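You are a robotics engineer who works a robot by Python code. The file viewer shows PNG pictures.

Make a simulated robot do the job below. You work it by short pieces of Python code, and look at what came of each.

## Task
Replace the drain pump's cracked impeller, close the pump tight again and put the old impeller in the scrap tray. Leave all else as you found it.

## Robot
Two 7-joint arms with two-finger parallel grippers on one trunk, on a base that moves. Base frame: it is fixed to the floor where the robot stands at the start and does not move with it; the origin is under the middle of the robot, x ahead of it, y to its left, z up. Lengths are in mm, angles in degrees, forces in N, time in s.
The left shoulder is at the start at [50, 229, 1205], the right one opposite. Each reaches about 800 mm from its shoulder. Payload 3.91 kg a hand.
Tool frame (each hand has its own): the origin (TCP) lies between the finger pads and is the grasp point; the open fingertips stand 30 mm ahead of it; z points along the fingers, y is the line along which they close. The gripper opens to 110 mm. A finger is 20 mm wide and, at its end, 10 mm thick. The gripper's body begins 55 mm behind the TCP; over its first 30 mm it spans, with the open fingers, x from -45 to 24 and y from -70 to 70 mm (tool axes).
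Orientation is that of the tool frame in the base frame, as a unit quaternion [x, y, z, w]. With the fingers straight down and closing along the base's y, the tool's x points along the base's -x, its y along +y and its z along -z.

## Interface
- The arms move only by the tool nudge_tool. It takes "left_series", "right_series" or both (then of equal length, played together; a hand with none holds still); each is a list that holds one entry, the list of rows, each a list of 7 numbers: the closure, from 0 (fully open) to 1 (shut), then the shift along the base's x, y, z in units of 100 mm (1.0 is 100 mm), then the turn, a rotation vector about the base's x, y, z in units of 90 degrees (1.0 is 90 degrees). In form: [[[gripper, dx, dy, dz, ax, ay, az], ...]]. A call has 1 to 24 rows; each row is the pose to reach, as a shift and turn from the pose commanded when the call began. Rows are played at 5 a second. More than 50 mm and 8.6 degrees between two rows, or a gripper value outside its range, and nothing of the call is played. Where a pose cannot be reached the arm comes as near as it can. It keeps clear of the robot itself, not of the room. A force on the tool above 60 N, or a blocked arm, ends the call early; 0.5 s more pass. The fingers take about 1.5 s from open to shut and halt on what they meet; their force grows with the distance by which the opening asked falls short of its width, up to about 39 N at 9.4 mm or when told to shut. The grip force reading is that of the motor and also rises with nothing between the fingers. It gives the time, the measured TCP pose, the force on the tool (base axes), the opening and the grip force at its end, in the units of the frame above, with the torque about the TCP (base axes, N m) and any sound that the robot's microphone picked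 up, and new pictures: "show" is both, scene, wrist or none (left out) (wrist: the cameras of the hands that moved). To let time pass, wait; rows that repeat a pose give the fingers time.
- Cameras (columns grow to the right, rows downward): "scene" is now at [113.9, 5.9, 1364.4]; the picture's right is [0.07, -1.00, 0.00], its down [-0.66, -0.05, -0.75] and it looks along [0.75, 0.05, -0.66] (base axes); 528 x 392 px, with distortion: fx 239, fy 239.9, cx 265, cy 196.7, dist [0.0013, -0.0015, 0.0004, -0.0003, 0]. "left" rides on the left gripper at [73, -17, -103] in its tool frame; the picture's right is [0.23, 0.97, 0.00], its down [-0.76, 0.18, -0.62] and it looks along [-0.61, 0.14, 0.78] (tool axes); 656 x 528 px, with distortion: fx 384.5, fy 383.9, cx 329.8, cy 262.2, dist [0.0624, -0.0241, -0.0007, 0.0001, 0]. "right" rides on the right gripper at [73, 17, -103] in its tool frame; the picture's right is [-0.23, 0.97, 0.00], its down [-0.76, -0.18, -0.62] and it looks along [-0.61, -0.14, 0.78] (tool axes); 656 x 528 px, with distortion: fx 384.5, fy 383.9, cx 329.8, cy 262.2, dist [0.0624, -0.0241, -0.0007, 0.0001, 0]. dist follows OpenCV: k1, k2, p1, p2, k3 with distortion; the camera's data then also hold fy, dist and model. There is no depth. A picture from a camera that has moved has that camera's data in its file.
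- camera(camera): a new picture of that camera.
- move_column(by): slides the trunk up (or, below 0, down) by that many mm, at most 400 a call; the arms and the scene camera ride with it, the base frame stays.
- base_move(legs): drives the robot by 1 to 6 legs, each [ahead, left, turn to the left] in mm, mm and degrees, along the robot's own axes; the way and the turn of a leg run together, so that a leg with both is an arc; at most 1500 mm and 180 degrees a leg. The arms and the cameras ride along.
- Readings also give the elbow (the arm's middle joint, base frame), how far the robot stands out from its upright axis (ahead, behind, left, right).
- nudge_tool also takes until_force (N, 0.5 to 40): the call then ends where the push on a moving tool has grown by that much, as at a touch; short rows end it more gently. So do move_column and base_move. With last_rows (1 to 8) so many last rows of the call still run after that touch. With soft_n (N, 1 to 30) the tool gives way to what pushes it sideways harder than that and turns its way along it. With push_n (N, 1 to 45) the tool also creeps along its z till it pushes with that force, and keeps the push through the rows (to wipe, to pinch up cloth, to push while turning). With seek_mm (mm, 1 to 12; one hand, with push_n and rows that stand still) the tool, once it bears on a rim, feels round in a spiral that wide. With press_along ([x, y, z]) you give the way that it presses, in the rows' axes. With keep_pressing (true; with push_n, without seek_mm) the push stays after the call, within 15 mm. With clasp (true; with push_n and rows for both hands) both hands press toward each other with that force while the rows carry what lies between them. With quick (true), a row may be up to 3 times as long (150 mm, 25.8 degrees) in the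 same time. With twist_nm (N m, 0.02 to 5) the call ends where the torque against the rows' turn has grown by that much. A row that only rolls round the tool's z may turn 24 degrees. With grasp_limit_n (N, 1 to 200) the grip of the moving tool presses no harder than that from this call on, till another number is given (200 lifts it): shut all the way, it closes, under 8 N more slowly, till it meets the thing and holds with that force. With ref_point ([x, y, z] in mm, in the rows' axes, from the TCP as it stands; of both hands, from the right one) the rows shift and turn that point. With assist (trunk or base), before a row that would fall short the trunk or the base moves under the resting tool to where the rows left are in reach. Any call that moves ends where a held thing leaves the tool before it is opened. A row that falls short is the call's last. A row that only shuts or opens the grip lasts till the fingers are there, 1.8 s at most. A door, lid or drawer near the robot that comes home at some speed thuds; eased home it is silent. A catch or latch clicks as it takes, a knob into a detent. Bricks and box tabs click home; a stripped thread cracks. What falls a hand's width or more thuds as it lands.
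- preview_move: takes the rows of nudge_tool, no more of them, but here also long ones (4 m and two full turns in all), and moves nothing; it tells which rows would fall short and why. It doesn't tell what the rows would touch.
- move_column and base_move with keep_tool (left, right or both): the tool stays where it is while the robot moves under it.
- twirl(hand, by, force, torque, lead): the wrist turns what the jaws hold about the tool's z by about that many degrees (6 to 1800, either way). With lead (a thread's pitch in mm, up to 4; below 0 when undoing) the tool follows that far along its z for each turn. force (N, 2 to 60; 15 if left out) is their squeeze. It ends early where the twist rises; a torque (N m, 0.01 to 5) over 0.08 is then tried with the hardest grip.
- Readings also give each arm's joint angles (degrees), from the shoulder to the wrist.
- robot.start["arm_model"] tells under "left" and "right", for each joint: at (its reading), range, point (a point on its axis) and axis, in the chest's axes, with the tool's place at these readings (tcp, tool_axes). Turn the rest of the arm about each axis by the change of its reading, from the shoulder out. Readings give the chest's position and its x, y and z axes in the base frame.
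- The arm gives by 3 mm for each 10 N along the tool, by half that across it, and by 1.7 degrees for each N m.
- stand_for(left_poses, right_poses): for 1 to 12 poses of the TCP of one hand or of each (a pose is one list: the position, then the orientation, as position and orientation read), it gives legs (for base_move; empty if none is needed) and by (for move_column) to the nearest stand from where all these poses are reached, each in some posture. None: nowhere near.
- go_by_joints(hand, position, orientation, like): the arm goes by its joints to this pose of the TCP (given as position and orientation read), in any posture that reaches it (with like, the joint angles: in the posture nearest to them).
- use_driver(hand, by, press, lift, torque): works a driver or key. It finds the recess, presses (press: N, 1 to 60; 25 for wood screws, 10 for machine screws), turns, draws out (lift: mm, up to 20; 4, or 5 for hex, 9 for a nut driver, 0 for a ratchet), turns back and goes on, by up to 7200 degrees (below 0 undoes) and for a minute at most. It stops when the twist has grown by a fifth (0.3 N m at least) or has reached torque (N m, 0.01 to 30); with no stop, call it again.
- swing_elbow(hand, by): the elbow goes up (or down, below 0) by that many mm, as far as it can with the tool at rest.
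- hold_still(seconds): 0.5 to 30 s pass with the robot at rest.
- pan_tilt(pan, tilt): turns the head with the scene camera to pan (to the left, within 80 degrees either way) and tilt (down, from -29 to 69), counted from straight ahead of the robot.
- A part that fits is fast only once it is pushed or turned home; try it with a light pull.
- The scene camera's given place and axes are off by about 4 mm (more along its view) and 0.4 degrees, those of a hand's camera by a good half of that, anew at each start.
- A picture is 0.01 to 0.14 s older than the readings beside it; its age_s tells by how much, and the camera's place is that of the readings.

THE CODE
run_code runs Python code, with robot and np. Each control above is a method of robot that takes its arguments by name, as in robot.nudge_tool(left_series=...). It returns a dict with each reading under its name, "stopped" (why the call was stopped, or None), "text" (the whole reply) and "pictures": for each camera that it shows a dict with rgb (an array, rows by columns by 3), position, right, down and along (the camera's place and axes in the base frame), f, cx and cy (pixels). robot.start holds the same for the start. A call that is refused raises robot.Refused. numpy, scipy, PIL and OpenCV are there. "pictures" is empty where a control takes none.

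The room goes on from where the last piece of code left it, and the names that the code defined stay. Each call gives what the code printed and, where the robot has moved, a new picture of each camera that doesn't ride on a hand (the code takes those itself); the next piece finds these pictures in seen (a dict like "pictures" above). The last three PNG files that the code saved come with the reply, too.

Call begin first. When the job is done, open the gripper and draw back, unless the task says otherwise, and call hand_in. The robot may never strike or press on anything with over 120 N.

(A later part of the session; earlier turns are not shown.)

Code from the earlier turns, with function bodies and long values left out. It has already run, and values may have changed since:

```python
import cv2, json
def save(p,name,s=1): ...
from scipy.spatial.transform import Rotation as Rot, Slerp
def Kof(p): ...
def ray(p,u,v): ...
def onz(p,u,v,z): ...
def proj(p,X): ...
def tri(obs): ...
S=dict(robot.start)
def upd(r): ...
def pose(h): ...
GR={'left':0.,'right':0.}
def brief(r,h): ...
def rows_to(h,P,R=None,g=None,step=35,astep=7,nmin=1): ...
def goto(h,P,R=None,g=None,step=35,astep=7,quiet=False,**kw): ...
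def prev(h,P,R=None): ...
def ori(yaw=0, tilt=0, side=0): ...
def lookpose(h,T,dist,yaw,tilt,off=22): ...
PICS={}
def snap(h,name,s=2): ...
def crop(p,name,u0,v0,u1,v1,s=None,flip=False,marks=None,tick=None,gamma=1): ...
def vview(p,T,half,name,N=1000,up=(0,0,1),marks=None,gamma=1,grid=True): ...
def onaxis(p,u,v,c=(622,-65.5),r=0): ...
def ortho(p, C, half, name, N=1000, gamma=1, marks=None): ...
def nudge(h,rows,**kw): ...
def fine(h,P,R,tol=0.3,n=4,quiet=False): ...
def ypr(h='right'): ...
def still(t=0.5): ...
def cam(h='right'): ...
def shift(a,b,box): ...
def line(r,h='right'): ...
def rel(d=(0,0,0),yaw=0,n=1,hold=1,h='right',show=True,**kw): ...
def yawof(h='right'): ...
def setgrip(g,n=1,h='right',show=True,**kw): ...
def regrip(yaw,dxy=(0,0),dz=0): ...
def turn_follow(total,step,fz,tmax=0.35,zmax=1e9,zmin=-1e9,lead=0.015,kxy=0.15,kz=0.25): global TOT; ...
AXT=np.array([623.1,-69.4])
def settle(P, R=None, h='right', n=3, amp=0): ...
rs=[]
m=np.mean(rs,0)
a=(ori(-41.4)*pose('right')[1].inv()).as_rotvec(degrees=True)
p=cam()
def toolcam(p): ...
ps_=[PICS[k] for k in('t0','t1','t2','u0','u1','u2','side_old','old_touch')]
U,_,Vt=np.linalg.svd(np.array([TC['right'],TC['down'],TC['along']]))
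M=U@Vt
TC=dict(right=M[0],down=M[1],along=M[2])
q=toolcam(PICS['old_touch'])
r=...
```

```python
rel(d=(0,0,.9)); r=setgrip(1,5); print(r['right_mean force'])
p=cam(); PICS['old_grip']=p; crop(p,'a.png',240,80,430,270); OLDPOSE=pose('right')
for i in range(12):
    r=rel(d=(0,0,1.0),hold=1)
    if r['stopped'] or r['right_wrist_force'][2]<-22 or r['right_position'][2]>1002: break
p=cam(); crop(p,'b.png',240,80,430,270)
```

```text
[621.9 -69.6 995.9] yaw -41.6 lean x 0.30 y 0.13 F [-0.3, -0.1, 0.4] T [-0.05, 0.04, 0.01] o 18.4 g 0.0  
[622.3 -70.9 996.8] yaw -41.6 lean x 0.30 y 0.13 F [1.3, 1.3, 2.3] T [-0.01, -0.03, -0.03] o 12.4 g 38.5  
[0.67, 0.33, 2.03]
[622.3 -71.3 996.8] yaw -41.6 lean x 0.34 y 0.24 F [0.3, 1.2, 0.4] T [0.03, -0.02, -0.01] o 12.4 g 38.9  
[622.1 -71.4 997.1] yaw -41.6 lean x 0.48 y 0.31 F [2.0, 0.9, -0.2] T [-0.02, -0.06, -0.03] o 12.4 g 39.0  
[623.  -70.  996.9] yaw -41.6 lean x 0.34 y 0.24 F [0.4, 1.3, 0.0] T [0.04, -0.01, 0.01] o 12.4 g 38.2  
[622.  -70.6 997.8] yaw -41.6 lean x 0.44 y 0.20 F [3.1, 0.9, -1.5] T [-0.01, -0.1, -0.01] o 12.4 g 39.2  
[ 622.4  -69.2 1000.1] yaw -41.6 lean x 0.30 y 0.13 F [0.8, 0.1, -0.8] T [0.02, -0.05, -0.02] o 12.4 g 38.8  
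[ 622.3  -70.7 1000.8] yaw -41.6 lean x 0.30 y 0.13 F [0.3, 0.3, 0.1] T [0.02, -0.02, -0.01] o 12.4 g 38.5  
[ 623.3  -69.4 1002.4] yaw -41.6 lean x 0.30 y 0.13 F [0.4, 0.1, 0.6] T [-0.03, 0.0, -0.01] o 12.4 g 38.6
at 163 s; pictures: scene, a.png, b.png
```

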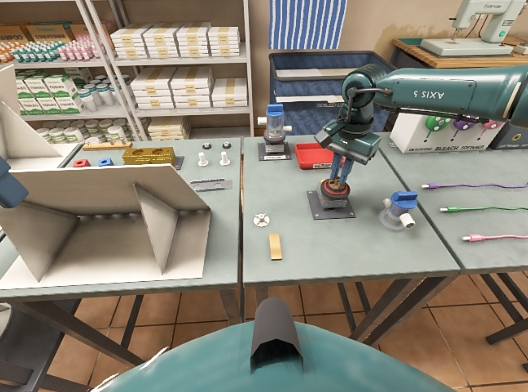

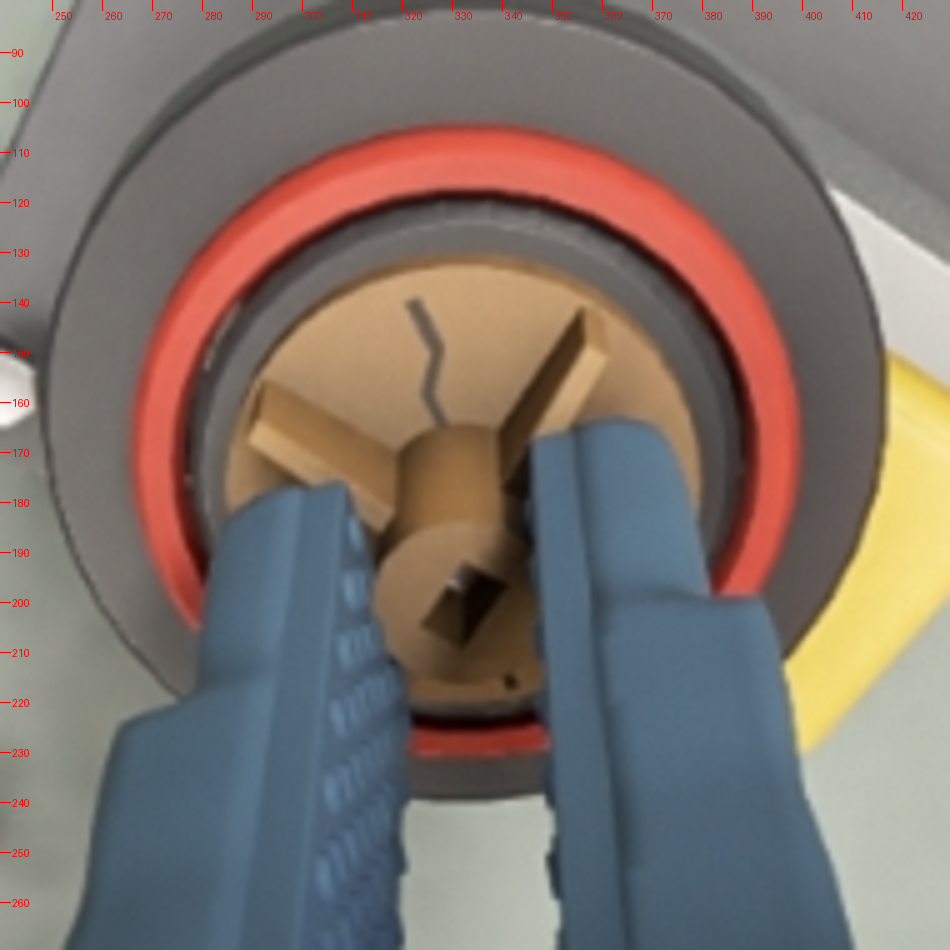

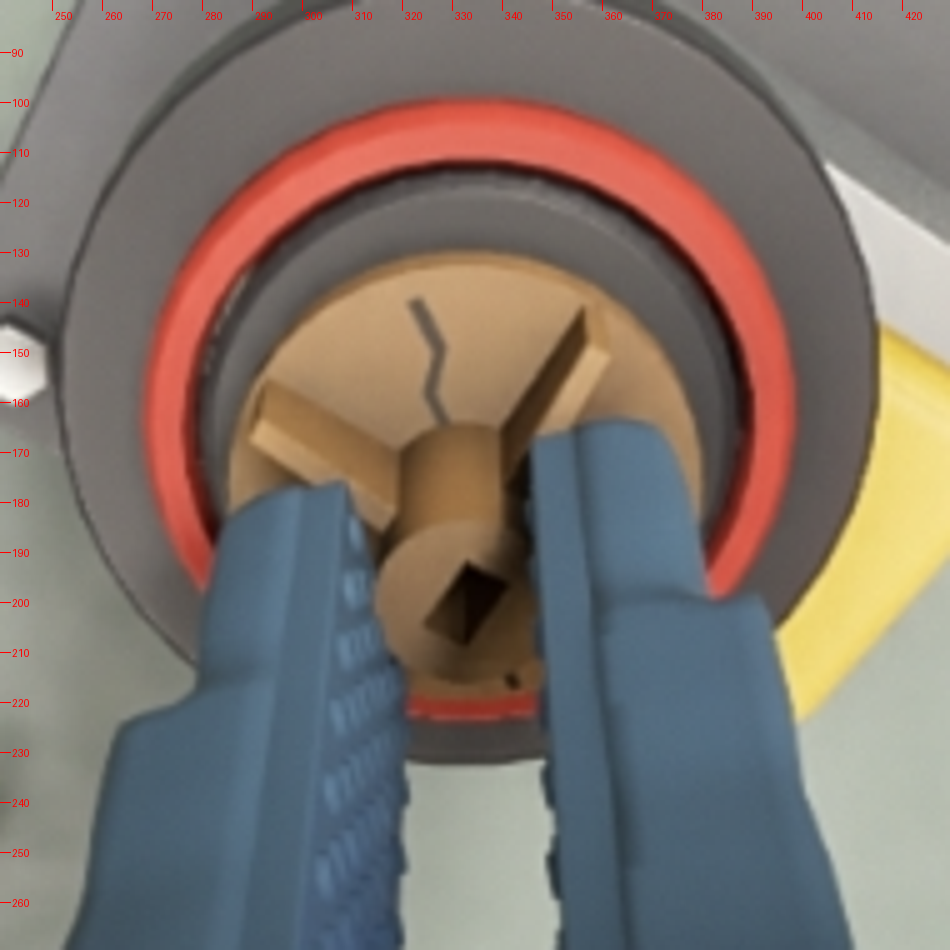

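```python
REF=[PICS['old_grip'],p]
for i in range(7):
    r=rel(d=(0,0,2.5),n=2,hold=2); REF.append(cam())
r=rel(d=(0,0,25),n=3); p=cam(); crop(p,'b.png',240,40,430,270); crop(REF[5],'a.png',240,60,430,270)
```

```text
[ 623.   -69.8 1005.2] yaw -41.6 lean x 0.59 y 0.27 F [2.7, 0.1, -1.4] T [0.05, -0.08, -0.01] o 12.4 g 39.2  
[ 622.8  -70.2 1007.9] yaw -41.6 lean x 0.30 y 0.13 F [0.6, 0.1, -0.3] T [0.01, -0.03, -0.01] o 12.4 g 38.8  
[ 623.3  -69.9 1009.6] yaw -41.6 lean x 0.38 y 0.35 F [0.3, 0.6, -0.2] T [-0.02, 0.03, 0.01] o 12.4 g 38.8  
[ 621.3  -70.4 1012.7] yaw -41.6 lean x 0.30 y 0.13 F [0.2, 0.1, -0.1] T [0.0, -0.02, -0.01] o 12.4 g 38.6  
[ 623.3  -70.  1013.5] yaw -41.6 lean x 0.30 y 0.13 F [-0.7, 0.6, -0.6] T [-0.01, -0.04, 0.01] o 12.4 g 39.0  
[ 622.9  -69.7 1017. ] yaw -41.6 lean x 0.30 y 0.13 F [-0.1, 0.1, -0.2] T [-0.02, -0.02, 0.03] o 12.4 g 39.1  
[ 622.9  -69.6 1019.8] yaw -41.6 lean x 0.30 y 0.13 F [0.7, -1.0, 0.1] T [0.02, -0.03, -0.05] o 12.4 g 38.8  
[ 623.4  -70.1 1046.1] yaw -41.6 lean x 0.34 y 0.24 F [-0.2, -0.5, -0.1] T [0.01, 0.0, -0.02] o 12.4 g 39.0
at 170 s; pictures: scene, b.png, a.png
```

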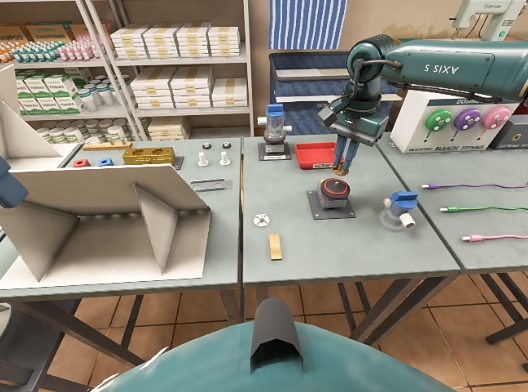

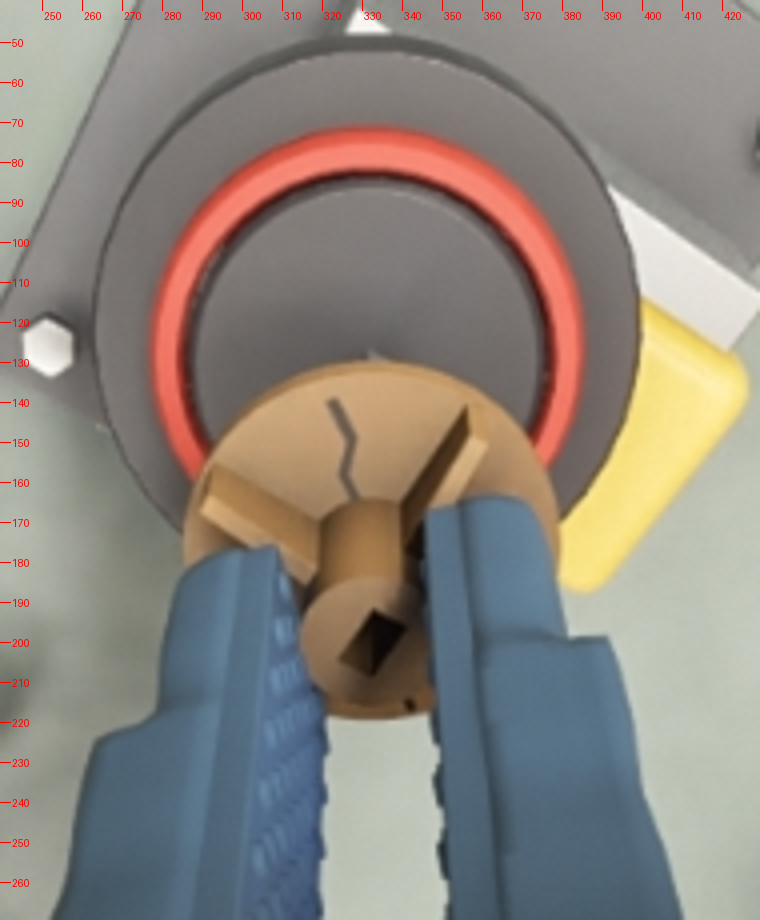

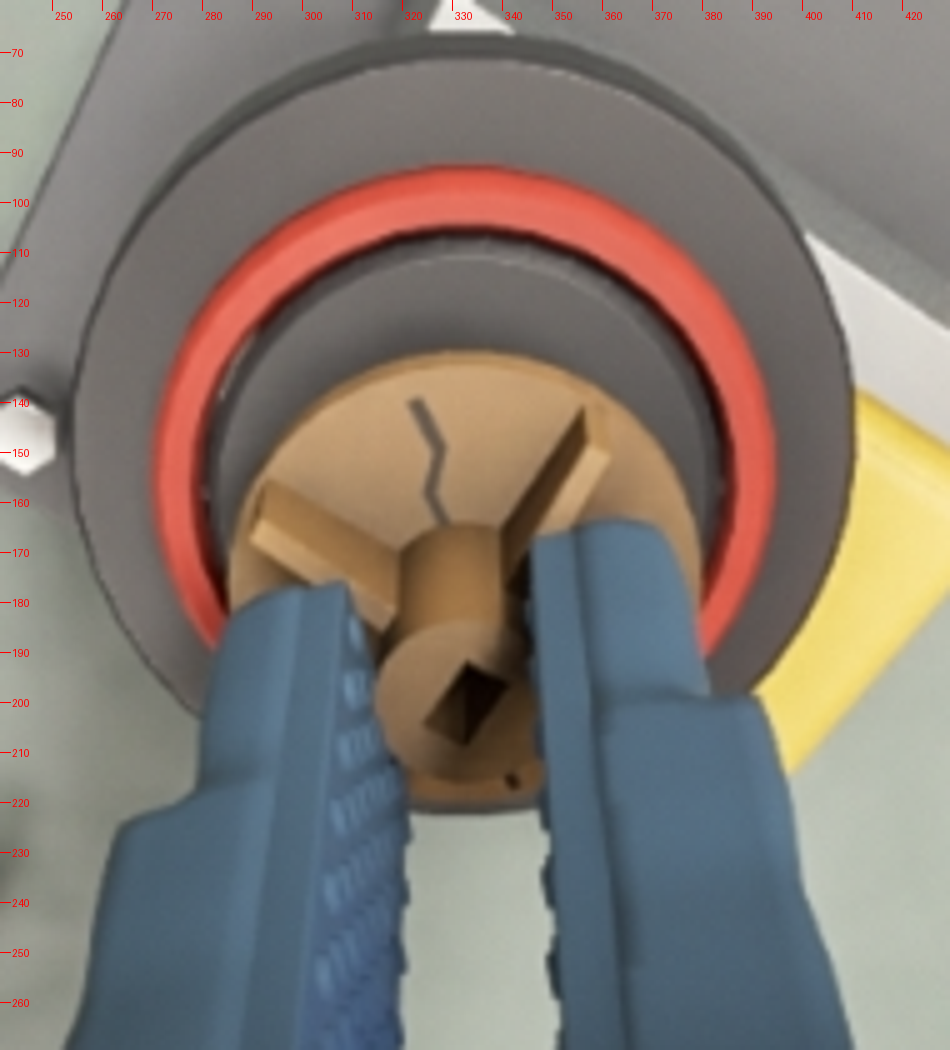

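```python
s=robot.camera(camera='scene')['pictures']['scene']
goto('right',[640,-70,1060],ori(-176.4),quiet=True); line(S)
s=robot.camera(camera='scene')['pictures']['scene']; crop(s,'a.png',250,100,380,230)
for t in (28,33,38):
    print(t); prev('right',[808,-62,932],ori(-176.4,-t))
```

```text
[ 640.7  -69.4 1059.1] yaw -176.4 lean x 0.12 y -0.11 F [0.1, -0.6, -0.2] T [0.01, -0.03, 0.01] o 12.4 g 38.8  
28
every row is in reach
33
every row is in reach
38
every row is in reach
at 174 s; pictures: scene, a.png
```

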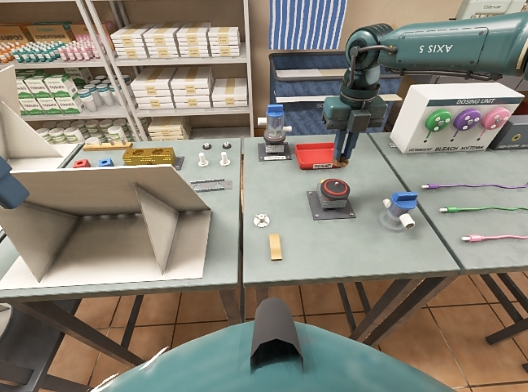

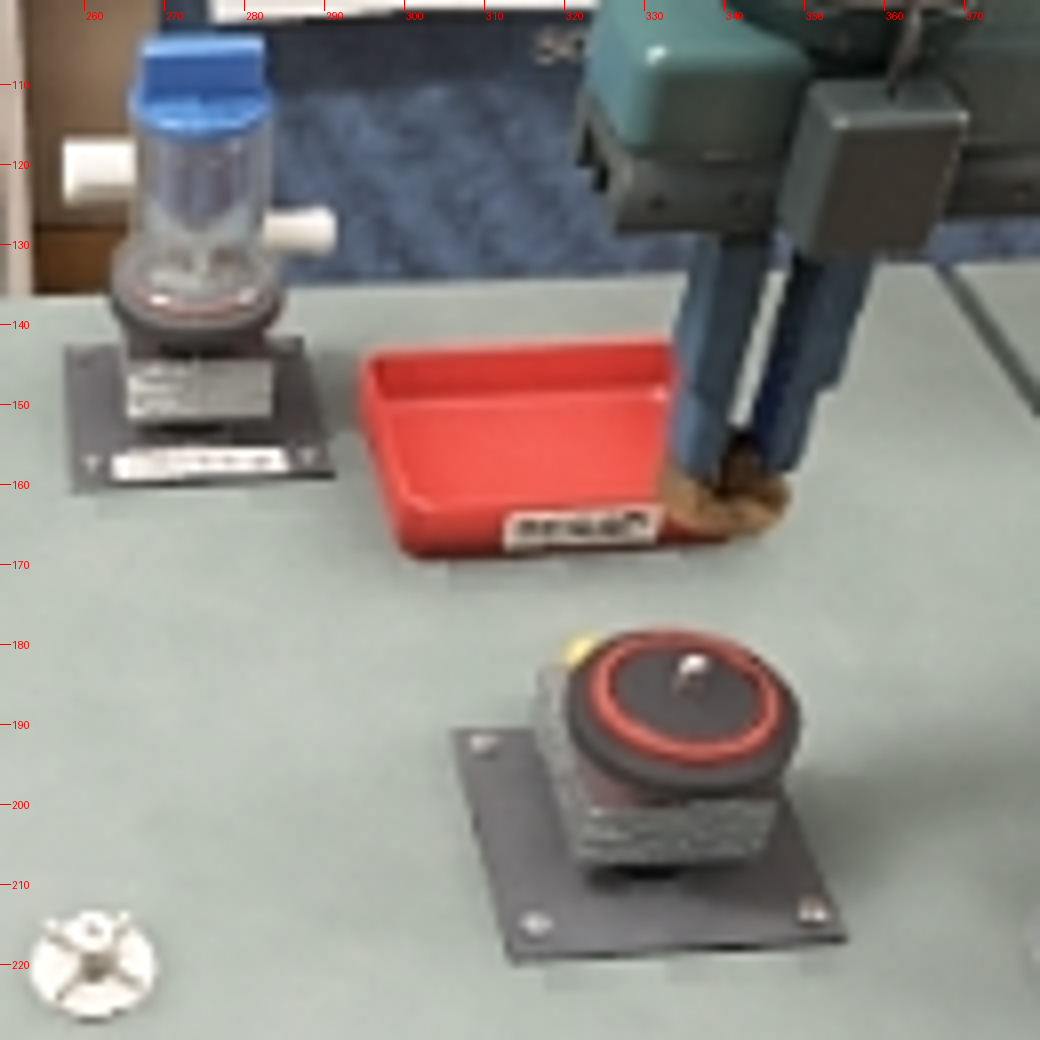

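```python
print([onz(s,u,v,906) for u,v in[(295,143.5),(298.5,162),(334,142)]])
r=goto('right',[808,-62,990],ori(-176.4,-29),step=25); p=snap('right','r16',1.5)
```

```text
[array([884.7,  -1.4, 906. ]), array([781.7,  -2.9, 906. ]), array([ 893.9, -135.2,  906. ])]
right pos [806.4 -63.7 989.4] q [0.967, 0.032, 0.253, -0.009] F [1.4, -0.5, -0.7] T [0.02, -0.01, 0.01] open 12.4 gf 39.2 J [94.1, 9.4, -118.3, 34.9, -75.8, 50.6, 23.0] stopped None t 176.2
   > right joints allow a turn about the tool's z of: [150.0, -190.0]
at 176 s; pictures: scene, r16.png
```

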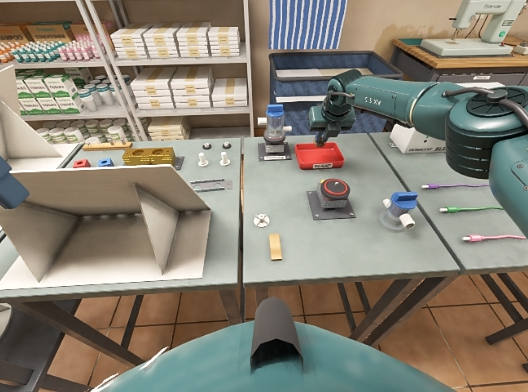

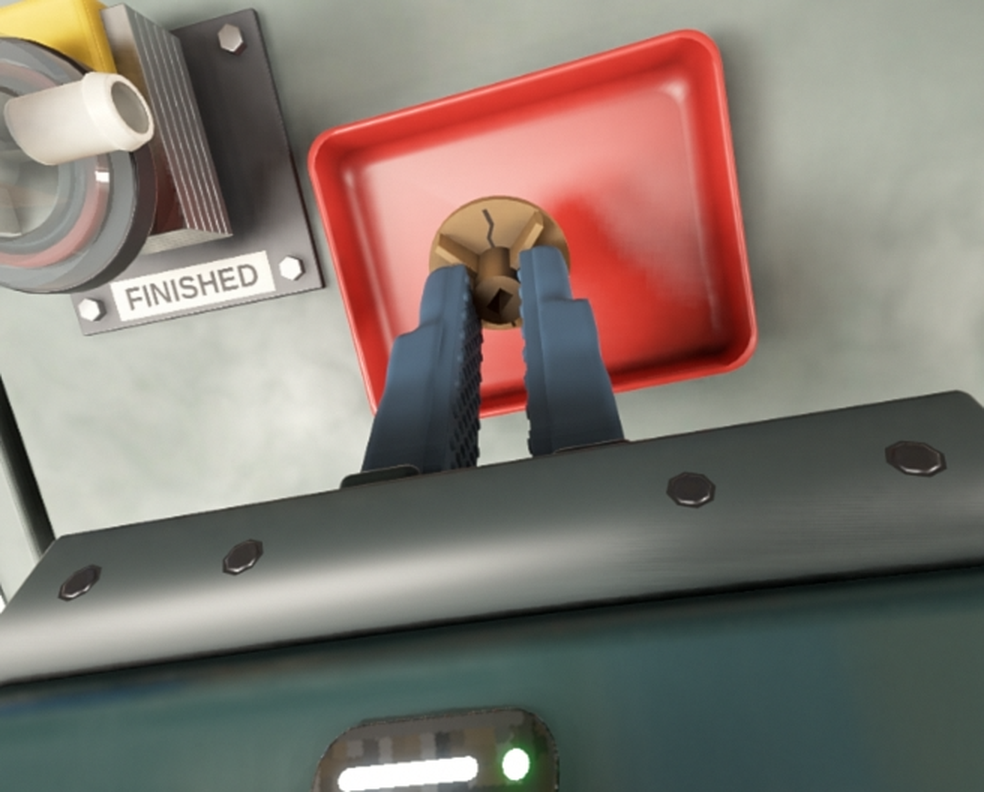

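```python
rel(d=(2,-6,-45),n=4)
r=rel(d=(0,0,-20),n=14,until_force=2.5)
setgrip(0.7,2)
rel(d=(-15,0,60),n=4); p=snap('right','r17',1.5)
```

```text
[808.3 -69.5 944.5] yaw -176.3 lean x 28.00 y 1.90 F [-0.1, 0.1, -0.1] T [-0.01, 0.0, 0.03] o 12.4 g 39.0  
[809.7 -69.4 931.8] yaw -176.3 lean x 28.00 y 1.90 F [-0.1, 0.2, -0.4] T [-0.04, -0.01, -0.01] o 12.4 g 38.7 stopped in row 11 (right hand): the force on the tool changed by as much as was asked; the commanded pose now lies on the row's line, as far along as the tool got ["stopped in row 11 (right hand): the force on the tool changed by as much as was asked; the commanded pose now lies on the row's line, as far along as the tool got"]
[809.7 -69.6 931.8] yaw -176.3 lean x 28.00 y 1.90 F [-0.2, 0.0, 0.9] T [0.0, -0.01, 0.01] o 32.6 g 0.0  
[793.6 -69.8 991.1] yaw -176.3 lean x 28.00 y 1.90 F [-0.7, 0.5, 0.3] T [0.0, -0.03, 0.01] o 32.6 g 0.1
at 183 s; pictures: scene, r17.png
```

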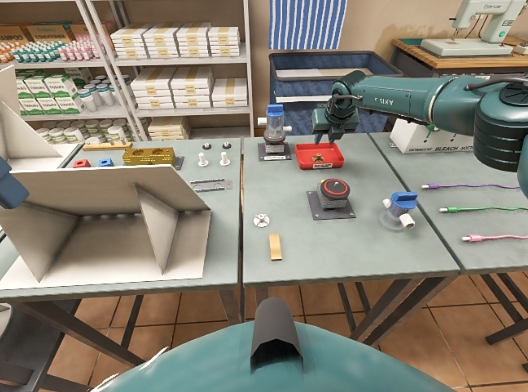

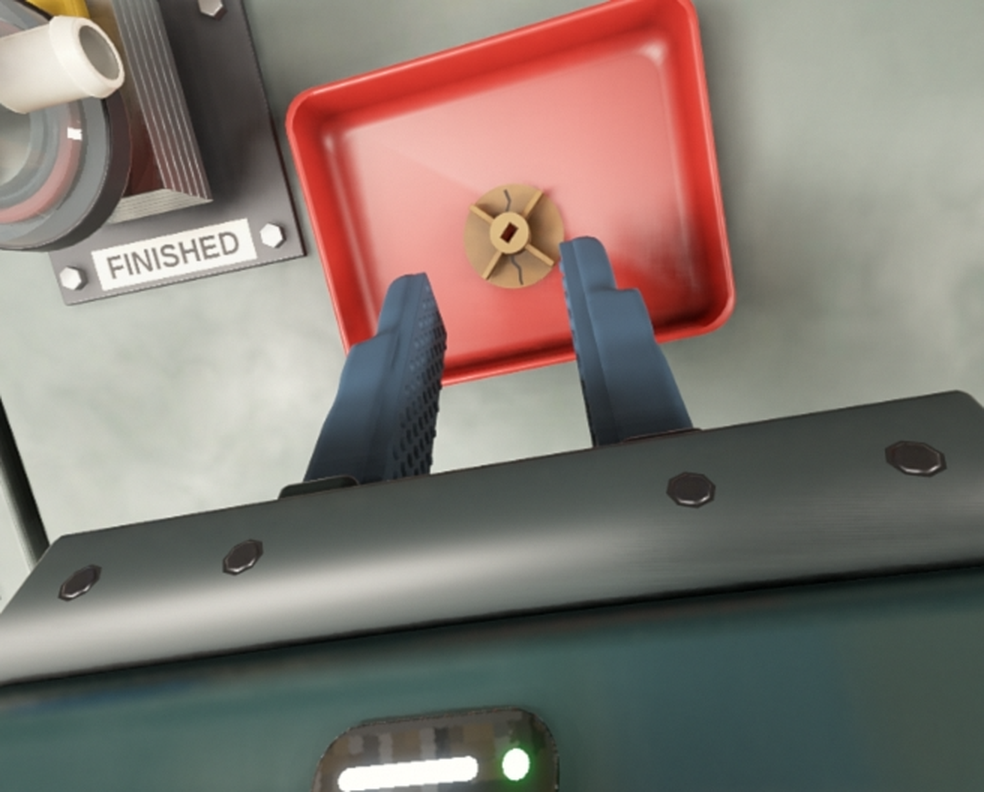

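```python
goto('right',[650,-69,1050],ori(-176.4),quiet=True)
goto('right',[*AXT,1015],ori(-41.4),quiet=True); still(); line(S)
p=cam(); PICS['shaft']=p; ortho(p,[622,-67,964],32,'a',N=900)
goto('right',[600,-45,1010],ori(-41.4,20),quiet=True); still(); line(S)
p=cam(); vview(p,[622,-67,956],32,'b');
```

```text
[ 623.6  -68.7 1016.9] yaw -41.3 lean x -0.15 y -0.07 F [-0.8, -0.4, 0.4] T [-0.02, -0.02, 0.0] o 32.6 g 0.0  
[ 597.4  -44.4 1008.3] yaw -41.1 lean x 15.13 y -12.33 F [0.7, -1.1, -1.2] T [-0.02, 0.03, -0.02] o 32.6 g 0.0
at 190 s; pictures: scene, a.png, b.png
```

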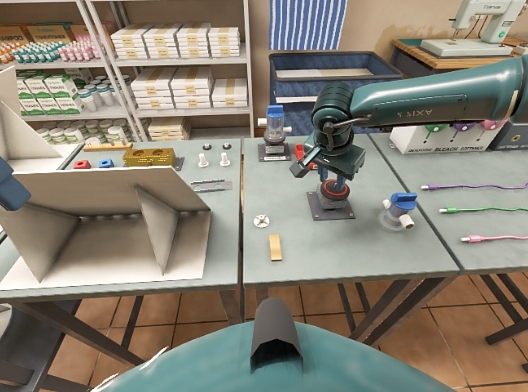

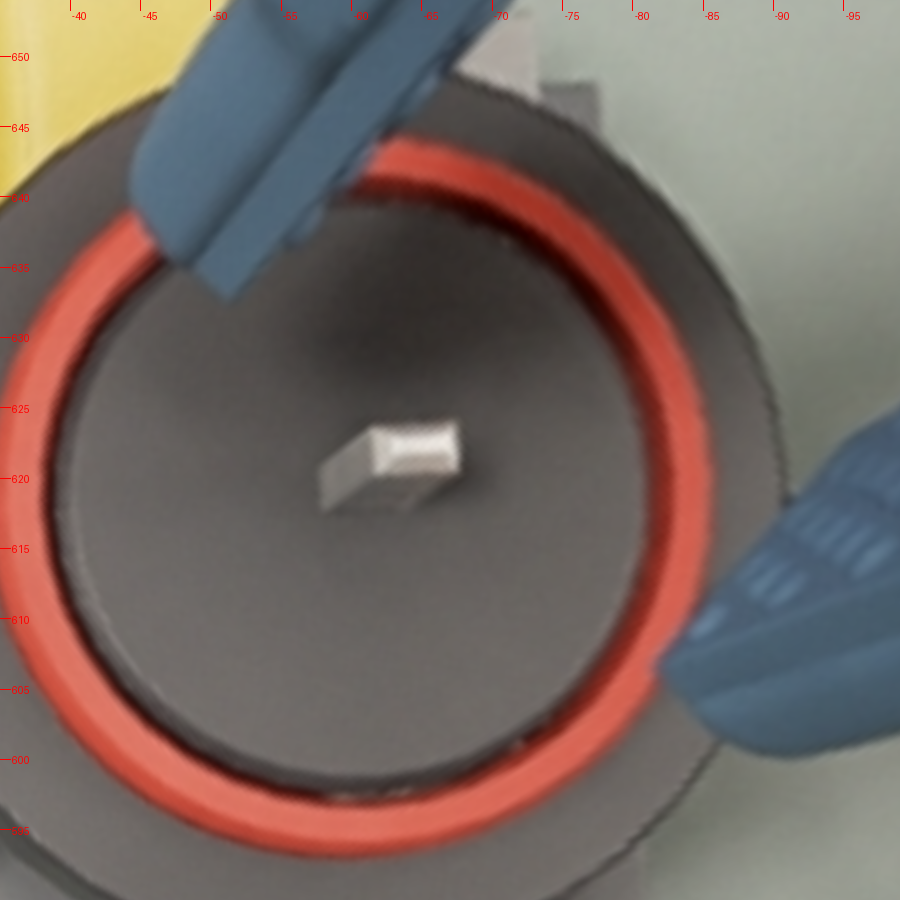

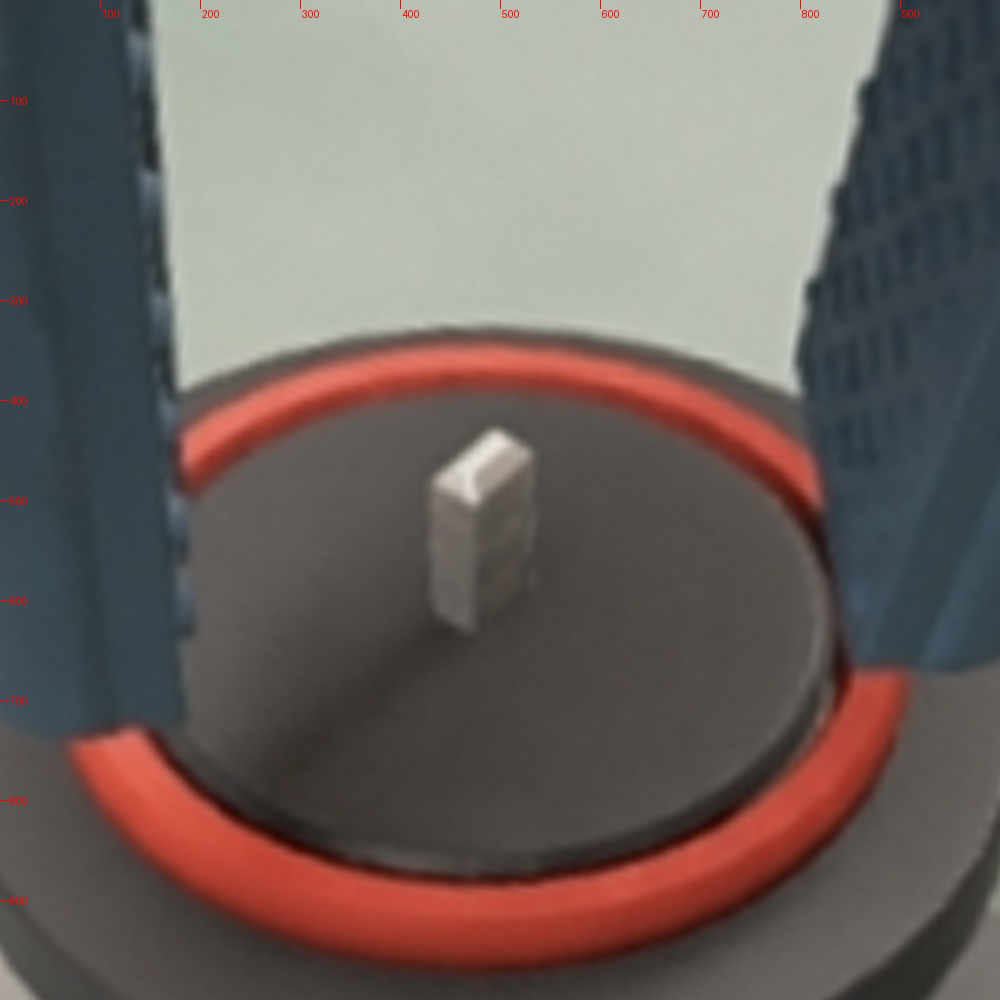

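```python
goto('right',[600,-45,1050],ori(-41.4,0),quiet=True)
goto('right',[573,115,1040],ori(-81.9),g=0.7,quiet=True)
goto('right',[573,115,950],ori(-81.9),step=20,quiet=True); still(); line(S)
p=cam(); PICS['new_hover']=p; save(p,'b.png',1.5); ortho(p,[573,115,897],25,'a',N=1000)
```

```text
[575.4 114.6 949.2] yaw -82.1 lean x 0.33 y -0.14 F [-0.8, 0.2, -0.9] T [0.01, -0.01, -0.01] o 32.6 g 0.0
at 195 s; pictures: scene, b.png, a.png
```

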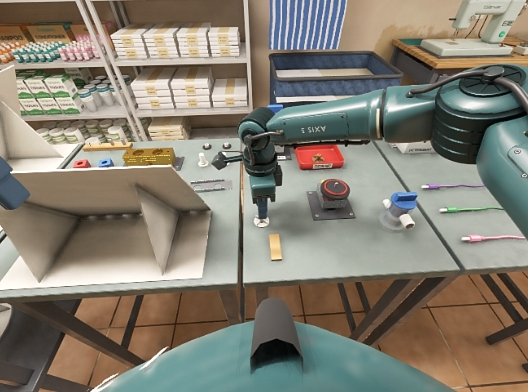

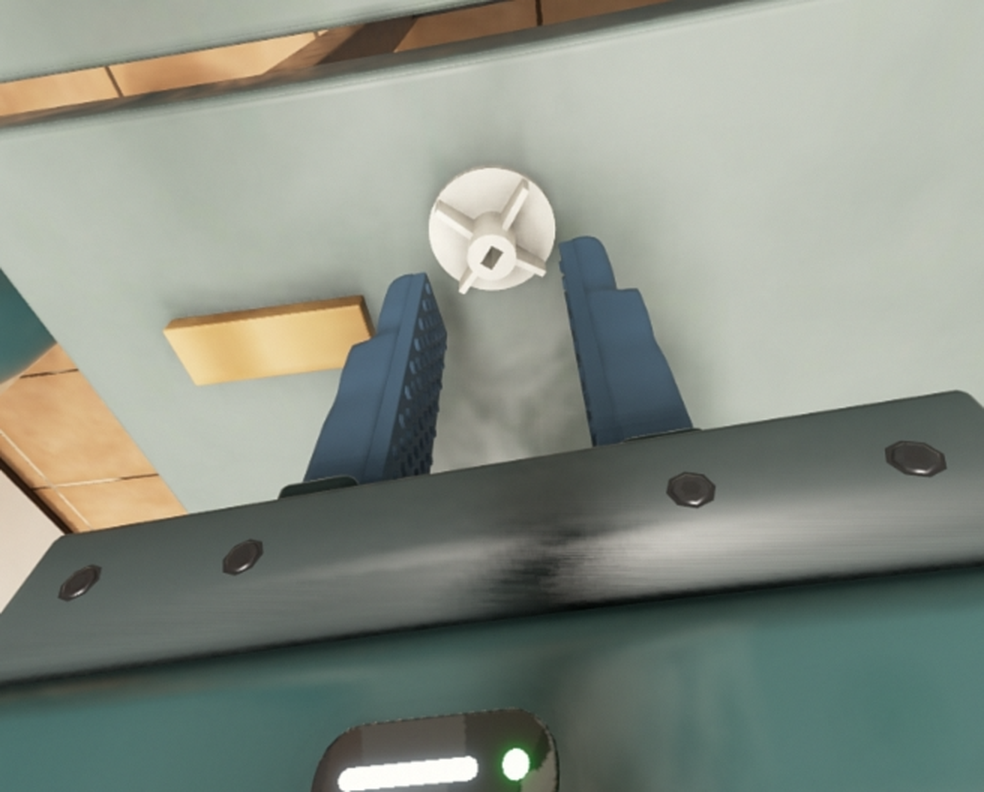

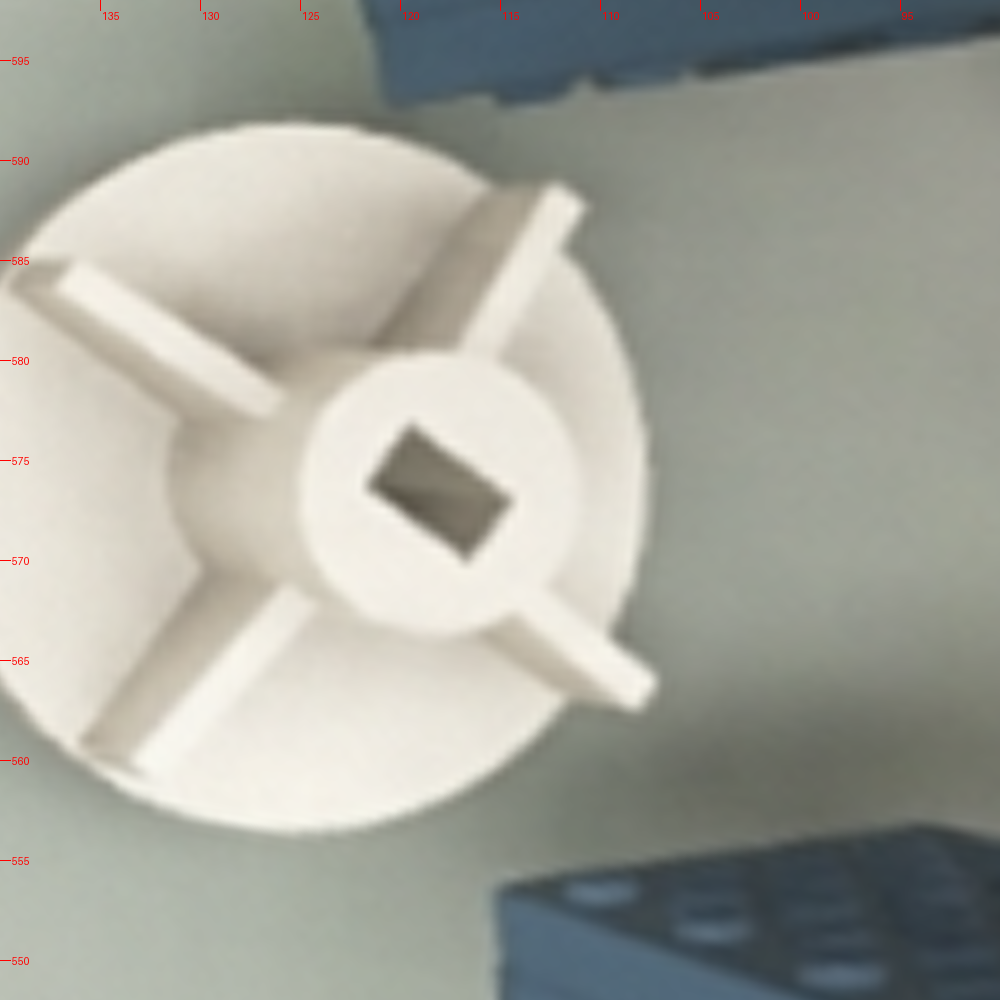

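```python
def bore(p,guess,r=9):
    g=cv2.cvtColor(p['rgb'],cv2.COLOR_RGB2GRAY).astype(float); u0,v0=int(guess[0]),int(guess[1])
    for _ in range(3):
        vv,uu=np.mgrid[v0-r-2:v0+r+3,u0-r-2:u0+r+3]; a=g[vv,uu]; m=((uu-u0)**2+(vv-v0)**2)<=(r+1)**2
        hi=np.percentile(a[m],85); lo=np.percentile(a[m],8); w=np.clip((hi-a)/(hi-lo)*2-0.4,0,1)*m
        c=np.array([(w*uu).sum(),(w*vv).sum()])/w.sum(); u0,v0=int(round(c[0])),int(round(c[1]))
    return c
def tool2base(v): return pose('right')[1].apply(v)
c=bore(p,(327,172)); t=onz(toolcam(p),*c,52.5); print(c,t)
d=tool2base([t[0]-2.2,t[1]-1.8,0]); print(d)
rel(d=(d[0],d[1],-18),n=4,hold=2); setgrip(0.8,2)
p=cam(); c=bore(p,(332,190)); z=pose('right')[0][2]-897; t=onz(toolcam(p),*c,z); print(c,t); crop(p,'a.png',240,80,430,270,marks=[c])
```

```text
[327.4 171.4] [ 1.7 -0.8 52.5]
[-2.5 -0.8 -0. ]
[570.1 115.3 931.1] yaw -82.1 lean x 0.33 y -0.14 F [-1.3, 0.2, 0.9] T [0.03, -0.03, 0.0] o 32.6 g 0.1  
[570.  115.4 931.1] yaw -82.1 lean x 0.33 y -0.14 F [0.2, -0.6, 0.9] T [-0.02, -0.02, -0.03] o 21.5 g 0.0  
[335.7 190.8] [ 1.4  2.6 34.1]
at 197 s; pictures: scene, a.png
```

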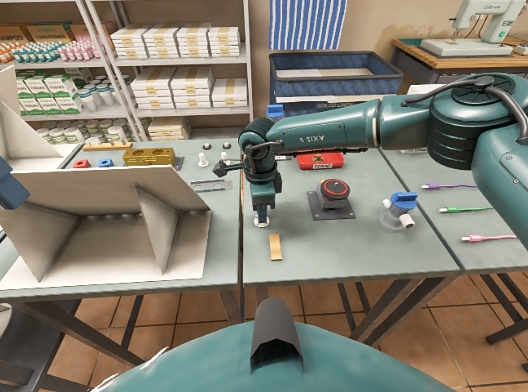

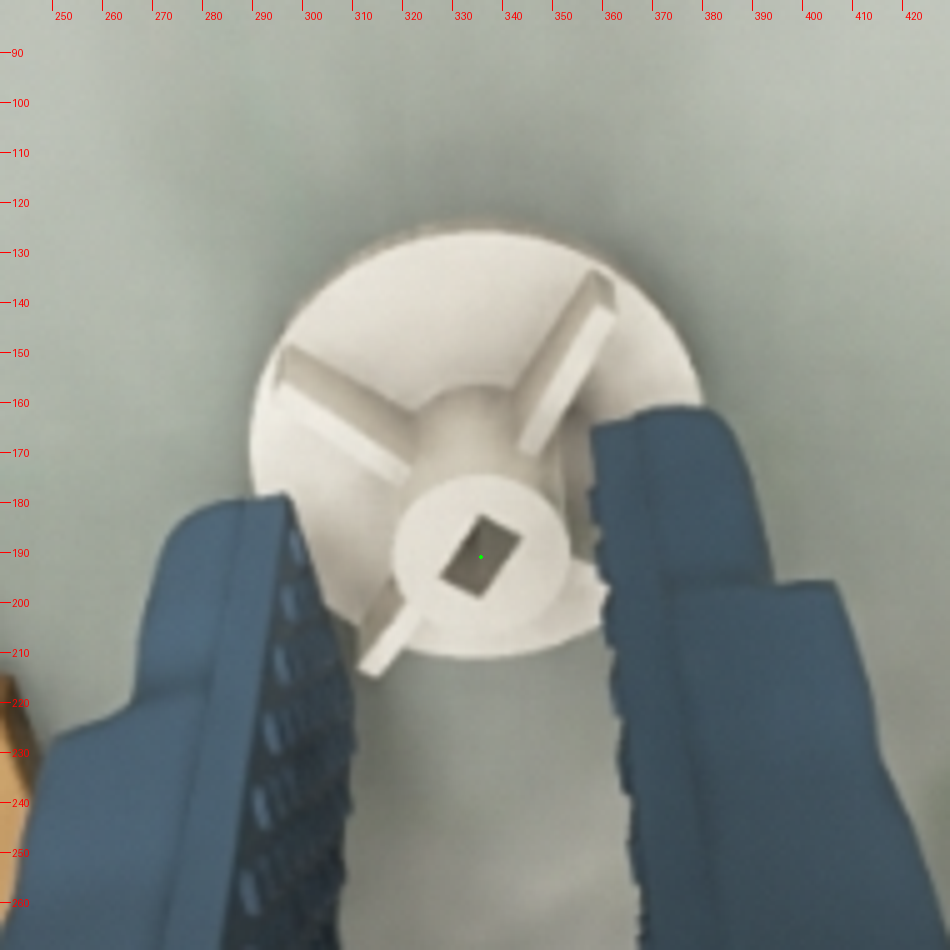

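```python
d=tool2base([t[0]-2.2,t[1]-1.8,0]); rel(d=(d[0],d[1],-5),n=3); setgrip(0.835,2)
r=rel(d=(0,0,-8),n=12,until_force=2.5)
p=cam(); c=bore(p,(332,200)); t=onz(toolcam(p),*c,24.5); print(c,t); crop(p,'a.png',240,80,430,270,marks=[c])
```

```text
[572.3 114.  923.9] yaw -82.0 lean x 0.33 y -0.14 F [-0.2, 0.1, 0.6] T [0.01, 0.0, 0.01] o 21.5 g 0.0  
[572.3 113.9 923.9] yaw -82.0 lean x 0.33 y -0.14 F [0.3, -0.2, -0.5] T [-0.05, -0.02, 0.02] o 18.4 g 0.1  
[570.9 113.3 922.4] yaw -82.0 lean x 0.33 y -0.14 F [0.7, -0.2, 1.4] T [0.0, 0.02, 0.02] o 18.4 g 0.0 stopped in row 8 (right hand): the force on the tool changed by as much as was asked; the commanded pose now lies on the row's line, as far along as the tool got ["stopped in row 8 (right hand): the force on the tool changed by as much as was asked; the commanded pose now lies on the row's line, as far along as the tool got"]
[334.9 197.6] [ 3.7  2.8 24.5]
at 201 s; pictures: scene, a.png
```

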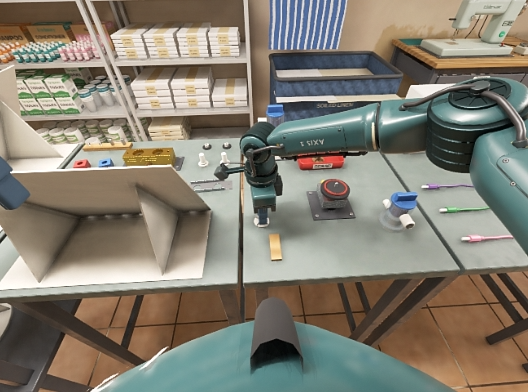

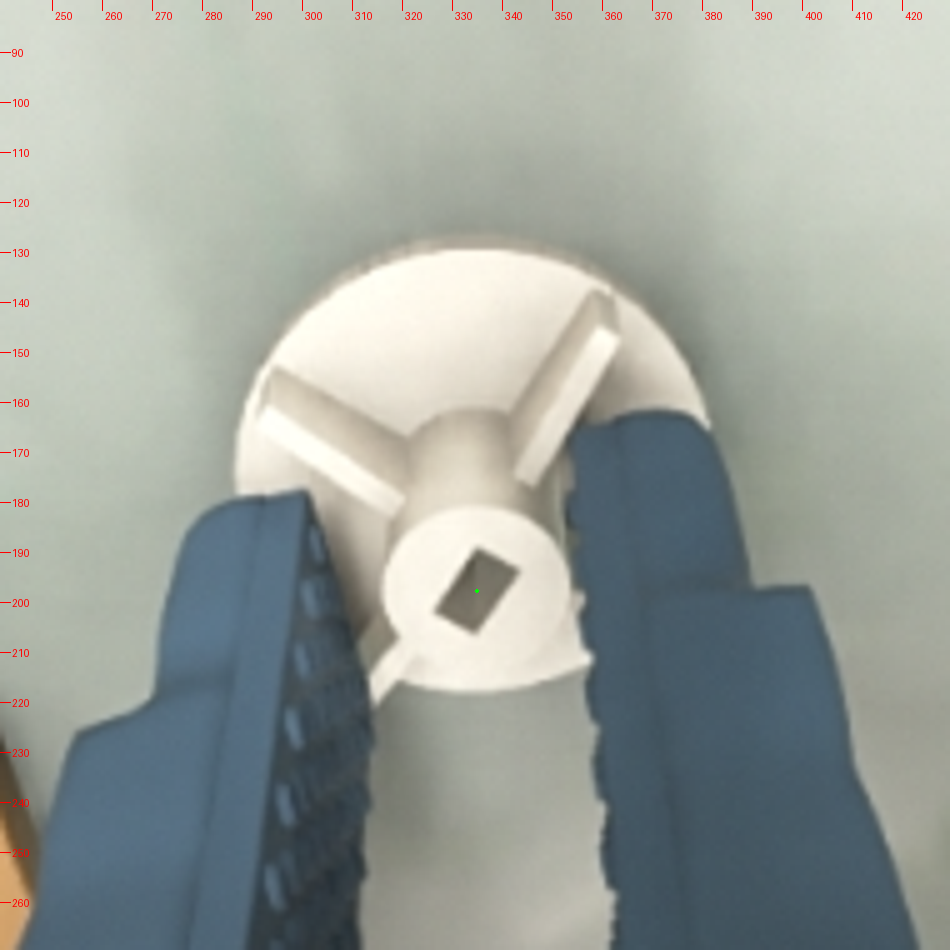

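```python
rel(d=(0,0,2.5),n=2)
d=tool2base([t[0]-2.3,t[1]-1.8,0]); rel(d=(d[0],d[1],0),n=2)
r=rel(d=(0,0,-5),n=8,until_force=2.5)
p=cam(); c=bore(p,(332,200)); t=onz(toolcam(p),*c,24.5); print(c,t); crop(p,'a.png',240,80,430,270,marks=[c])
```

```text
[571.8 114.1 924.9] yaw -82.0 lean x 0.33 y -0.14 F [-0.2, -0.3, -0.3] T [0.02, 0.0, 0.02] o 18.4 g 0.0  
[572.9 115.8 925.8] yaw -82.1 lean x 0.33 y -0.14 F [-0.8, 0.1, -0.3] T [0.02, -0.01, 0.01] o 18.4 g 0.1  
[571.  116.9 922.8] yaw -82.0 lean x 0.33 y -0.14 F [0.2, -0.3, -0.2] T [0.02, 0.0, -0.01] o 18.4 g 0.0 stopped in row 8 (right hand): the force on the tool changed by as much as was asked; the commanded pose now lies on the row's line, as far along as the tool got ["stopped in row 8 (right hand): the force on the tool changed by as much as was asked; the commanded pose now lies on the row's line, as far along as the tool got"]
[332.8 202.4] [ 1.9  1.5 24.5]
at 204 s; pictures: scene, a.png
```

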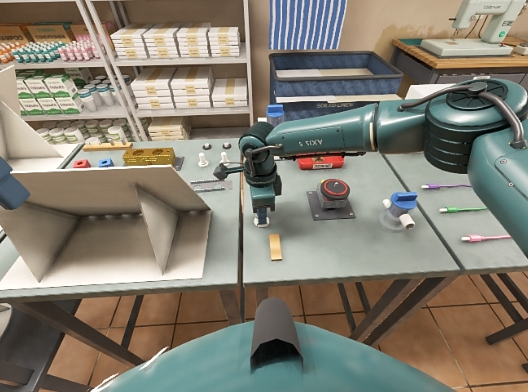

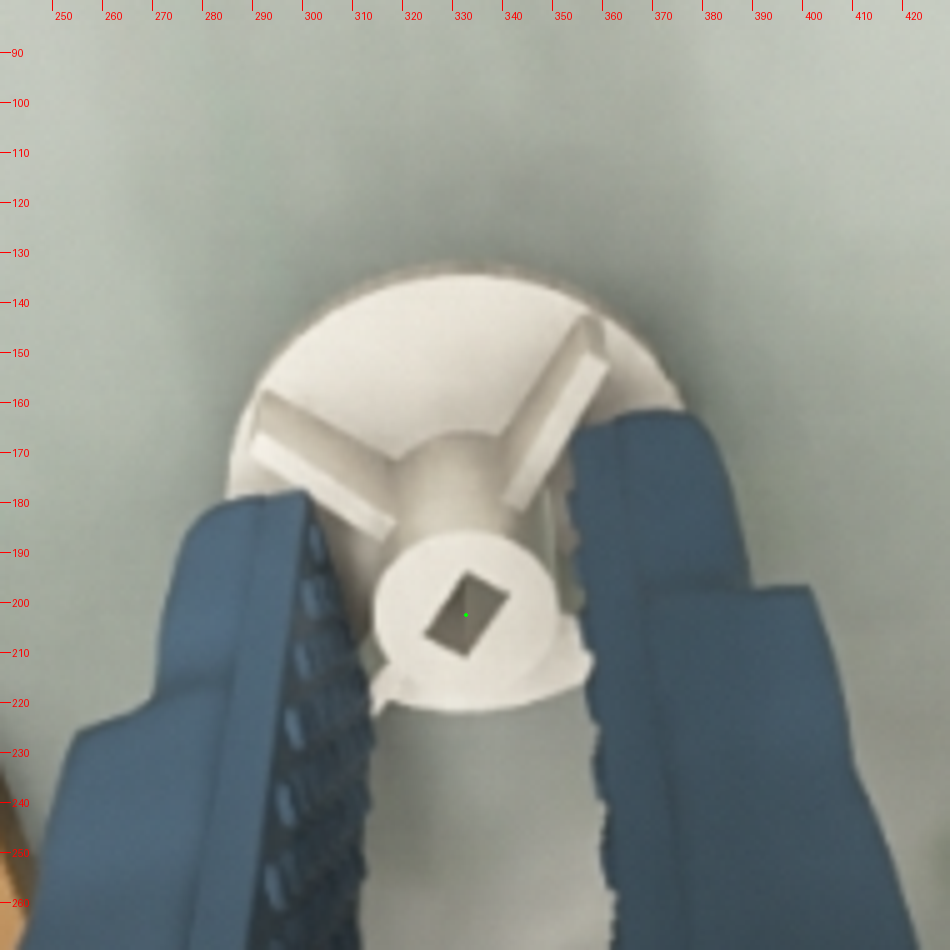

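```python
setgrip(1,5); rel(d=(0,0,8),n=3); rel(d=(0,0,120),n=5)
goto('right',[*AXT,1046],ori(-41.6,0),step=25,quiet=True); still(); line(S)
p=cam(); PICS['new_held']=p; crop(p,'a.png',240,40,430,270)
```

```text
[572.2 115.7 922.5] yaw -82.0 lean x 0.25 y -0.06 F [1.1, 0.5, 2.7] T [-0.01, 0.03, 0.02] o 12.7 g 39.3  
[572.1 116.1 931.3] yaw -82.0 lean x 0.33 y -0.14 F [-0.3, 0.2, -0.4] T [-0.03, -0.01, 0.0] o 12.7 g 39.0  
[ 572.5  117.3 1050.6] yaw -82.0 lean x 0.33 y -0.14 F [0.4, 0.2, -1.0] T [-0.04, 0.02, -0.02] o 12.7 g 39.0  
[ 620.8  -71.3 1047.2] yaw -41.8 lean x -0.07 y 0.15 F [-0.2, 0.7, -0.5] T [0.0, 0.02, 0.01] o 12.7 g 39.0
at 211 s; pictures: scene, a.png
```

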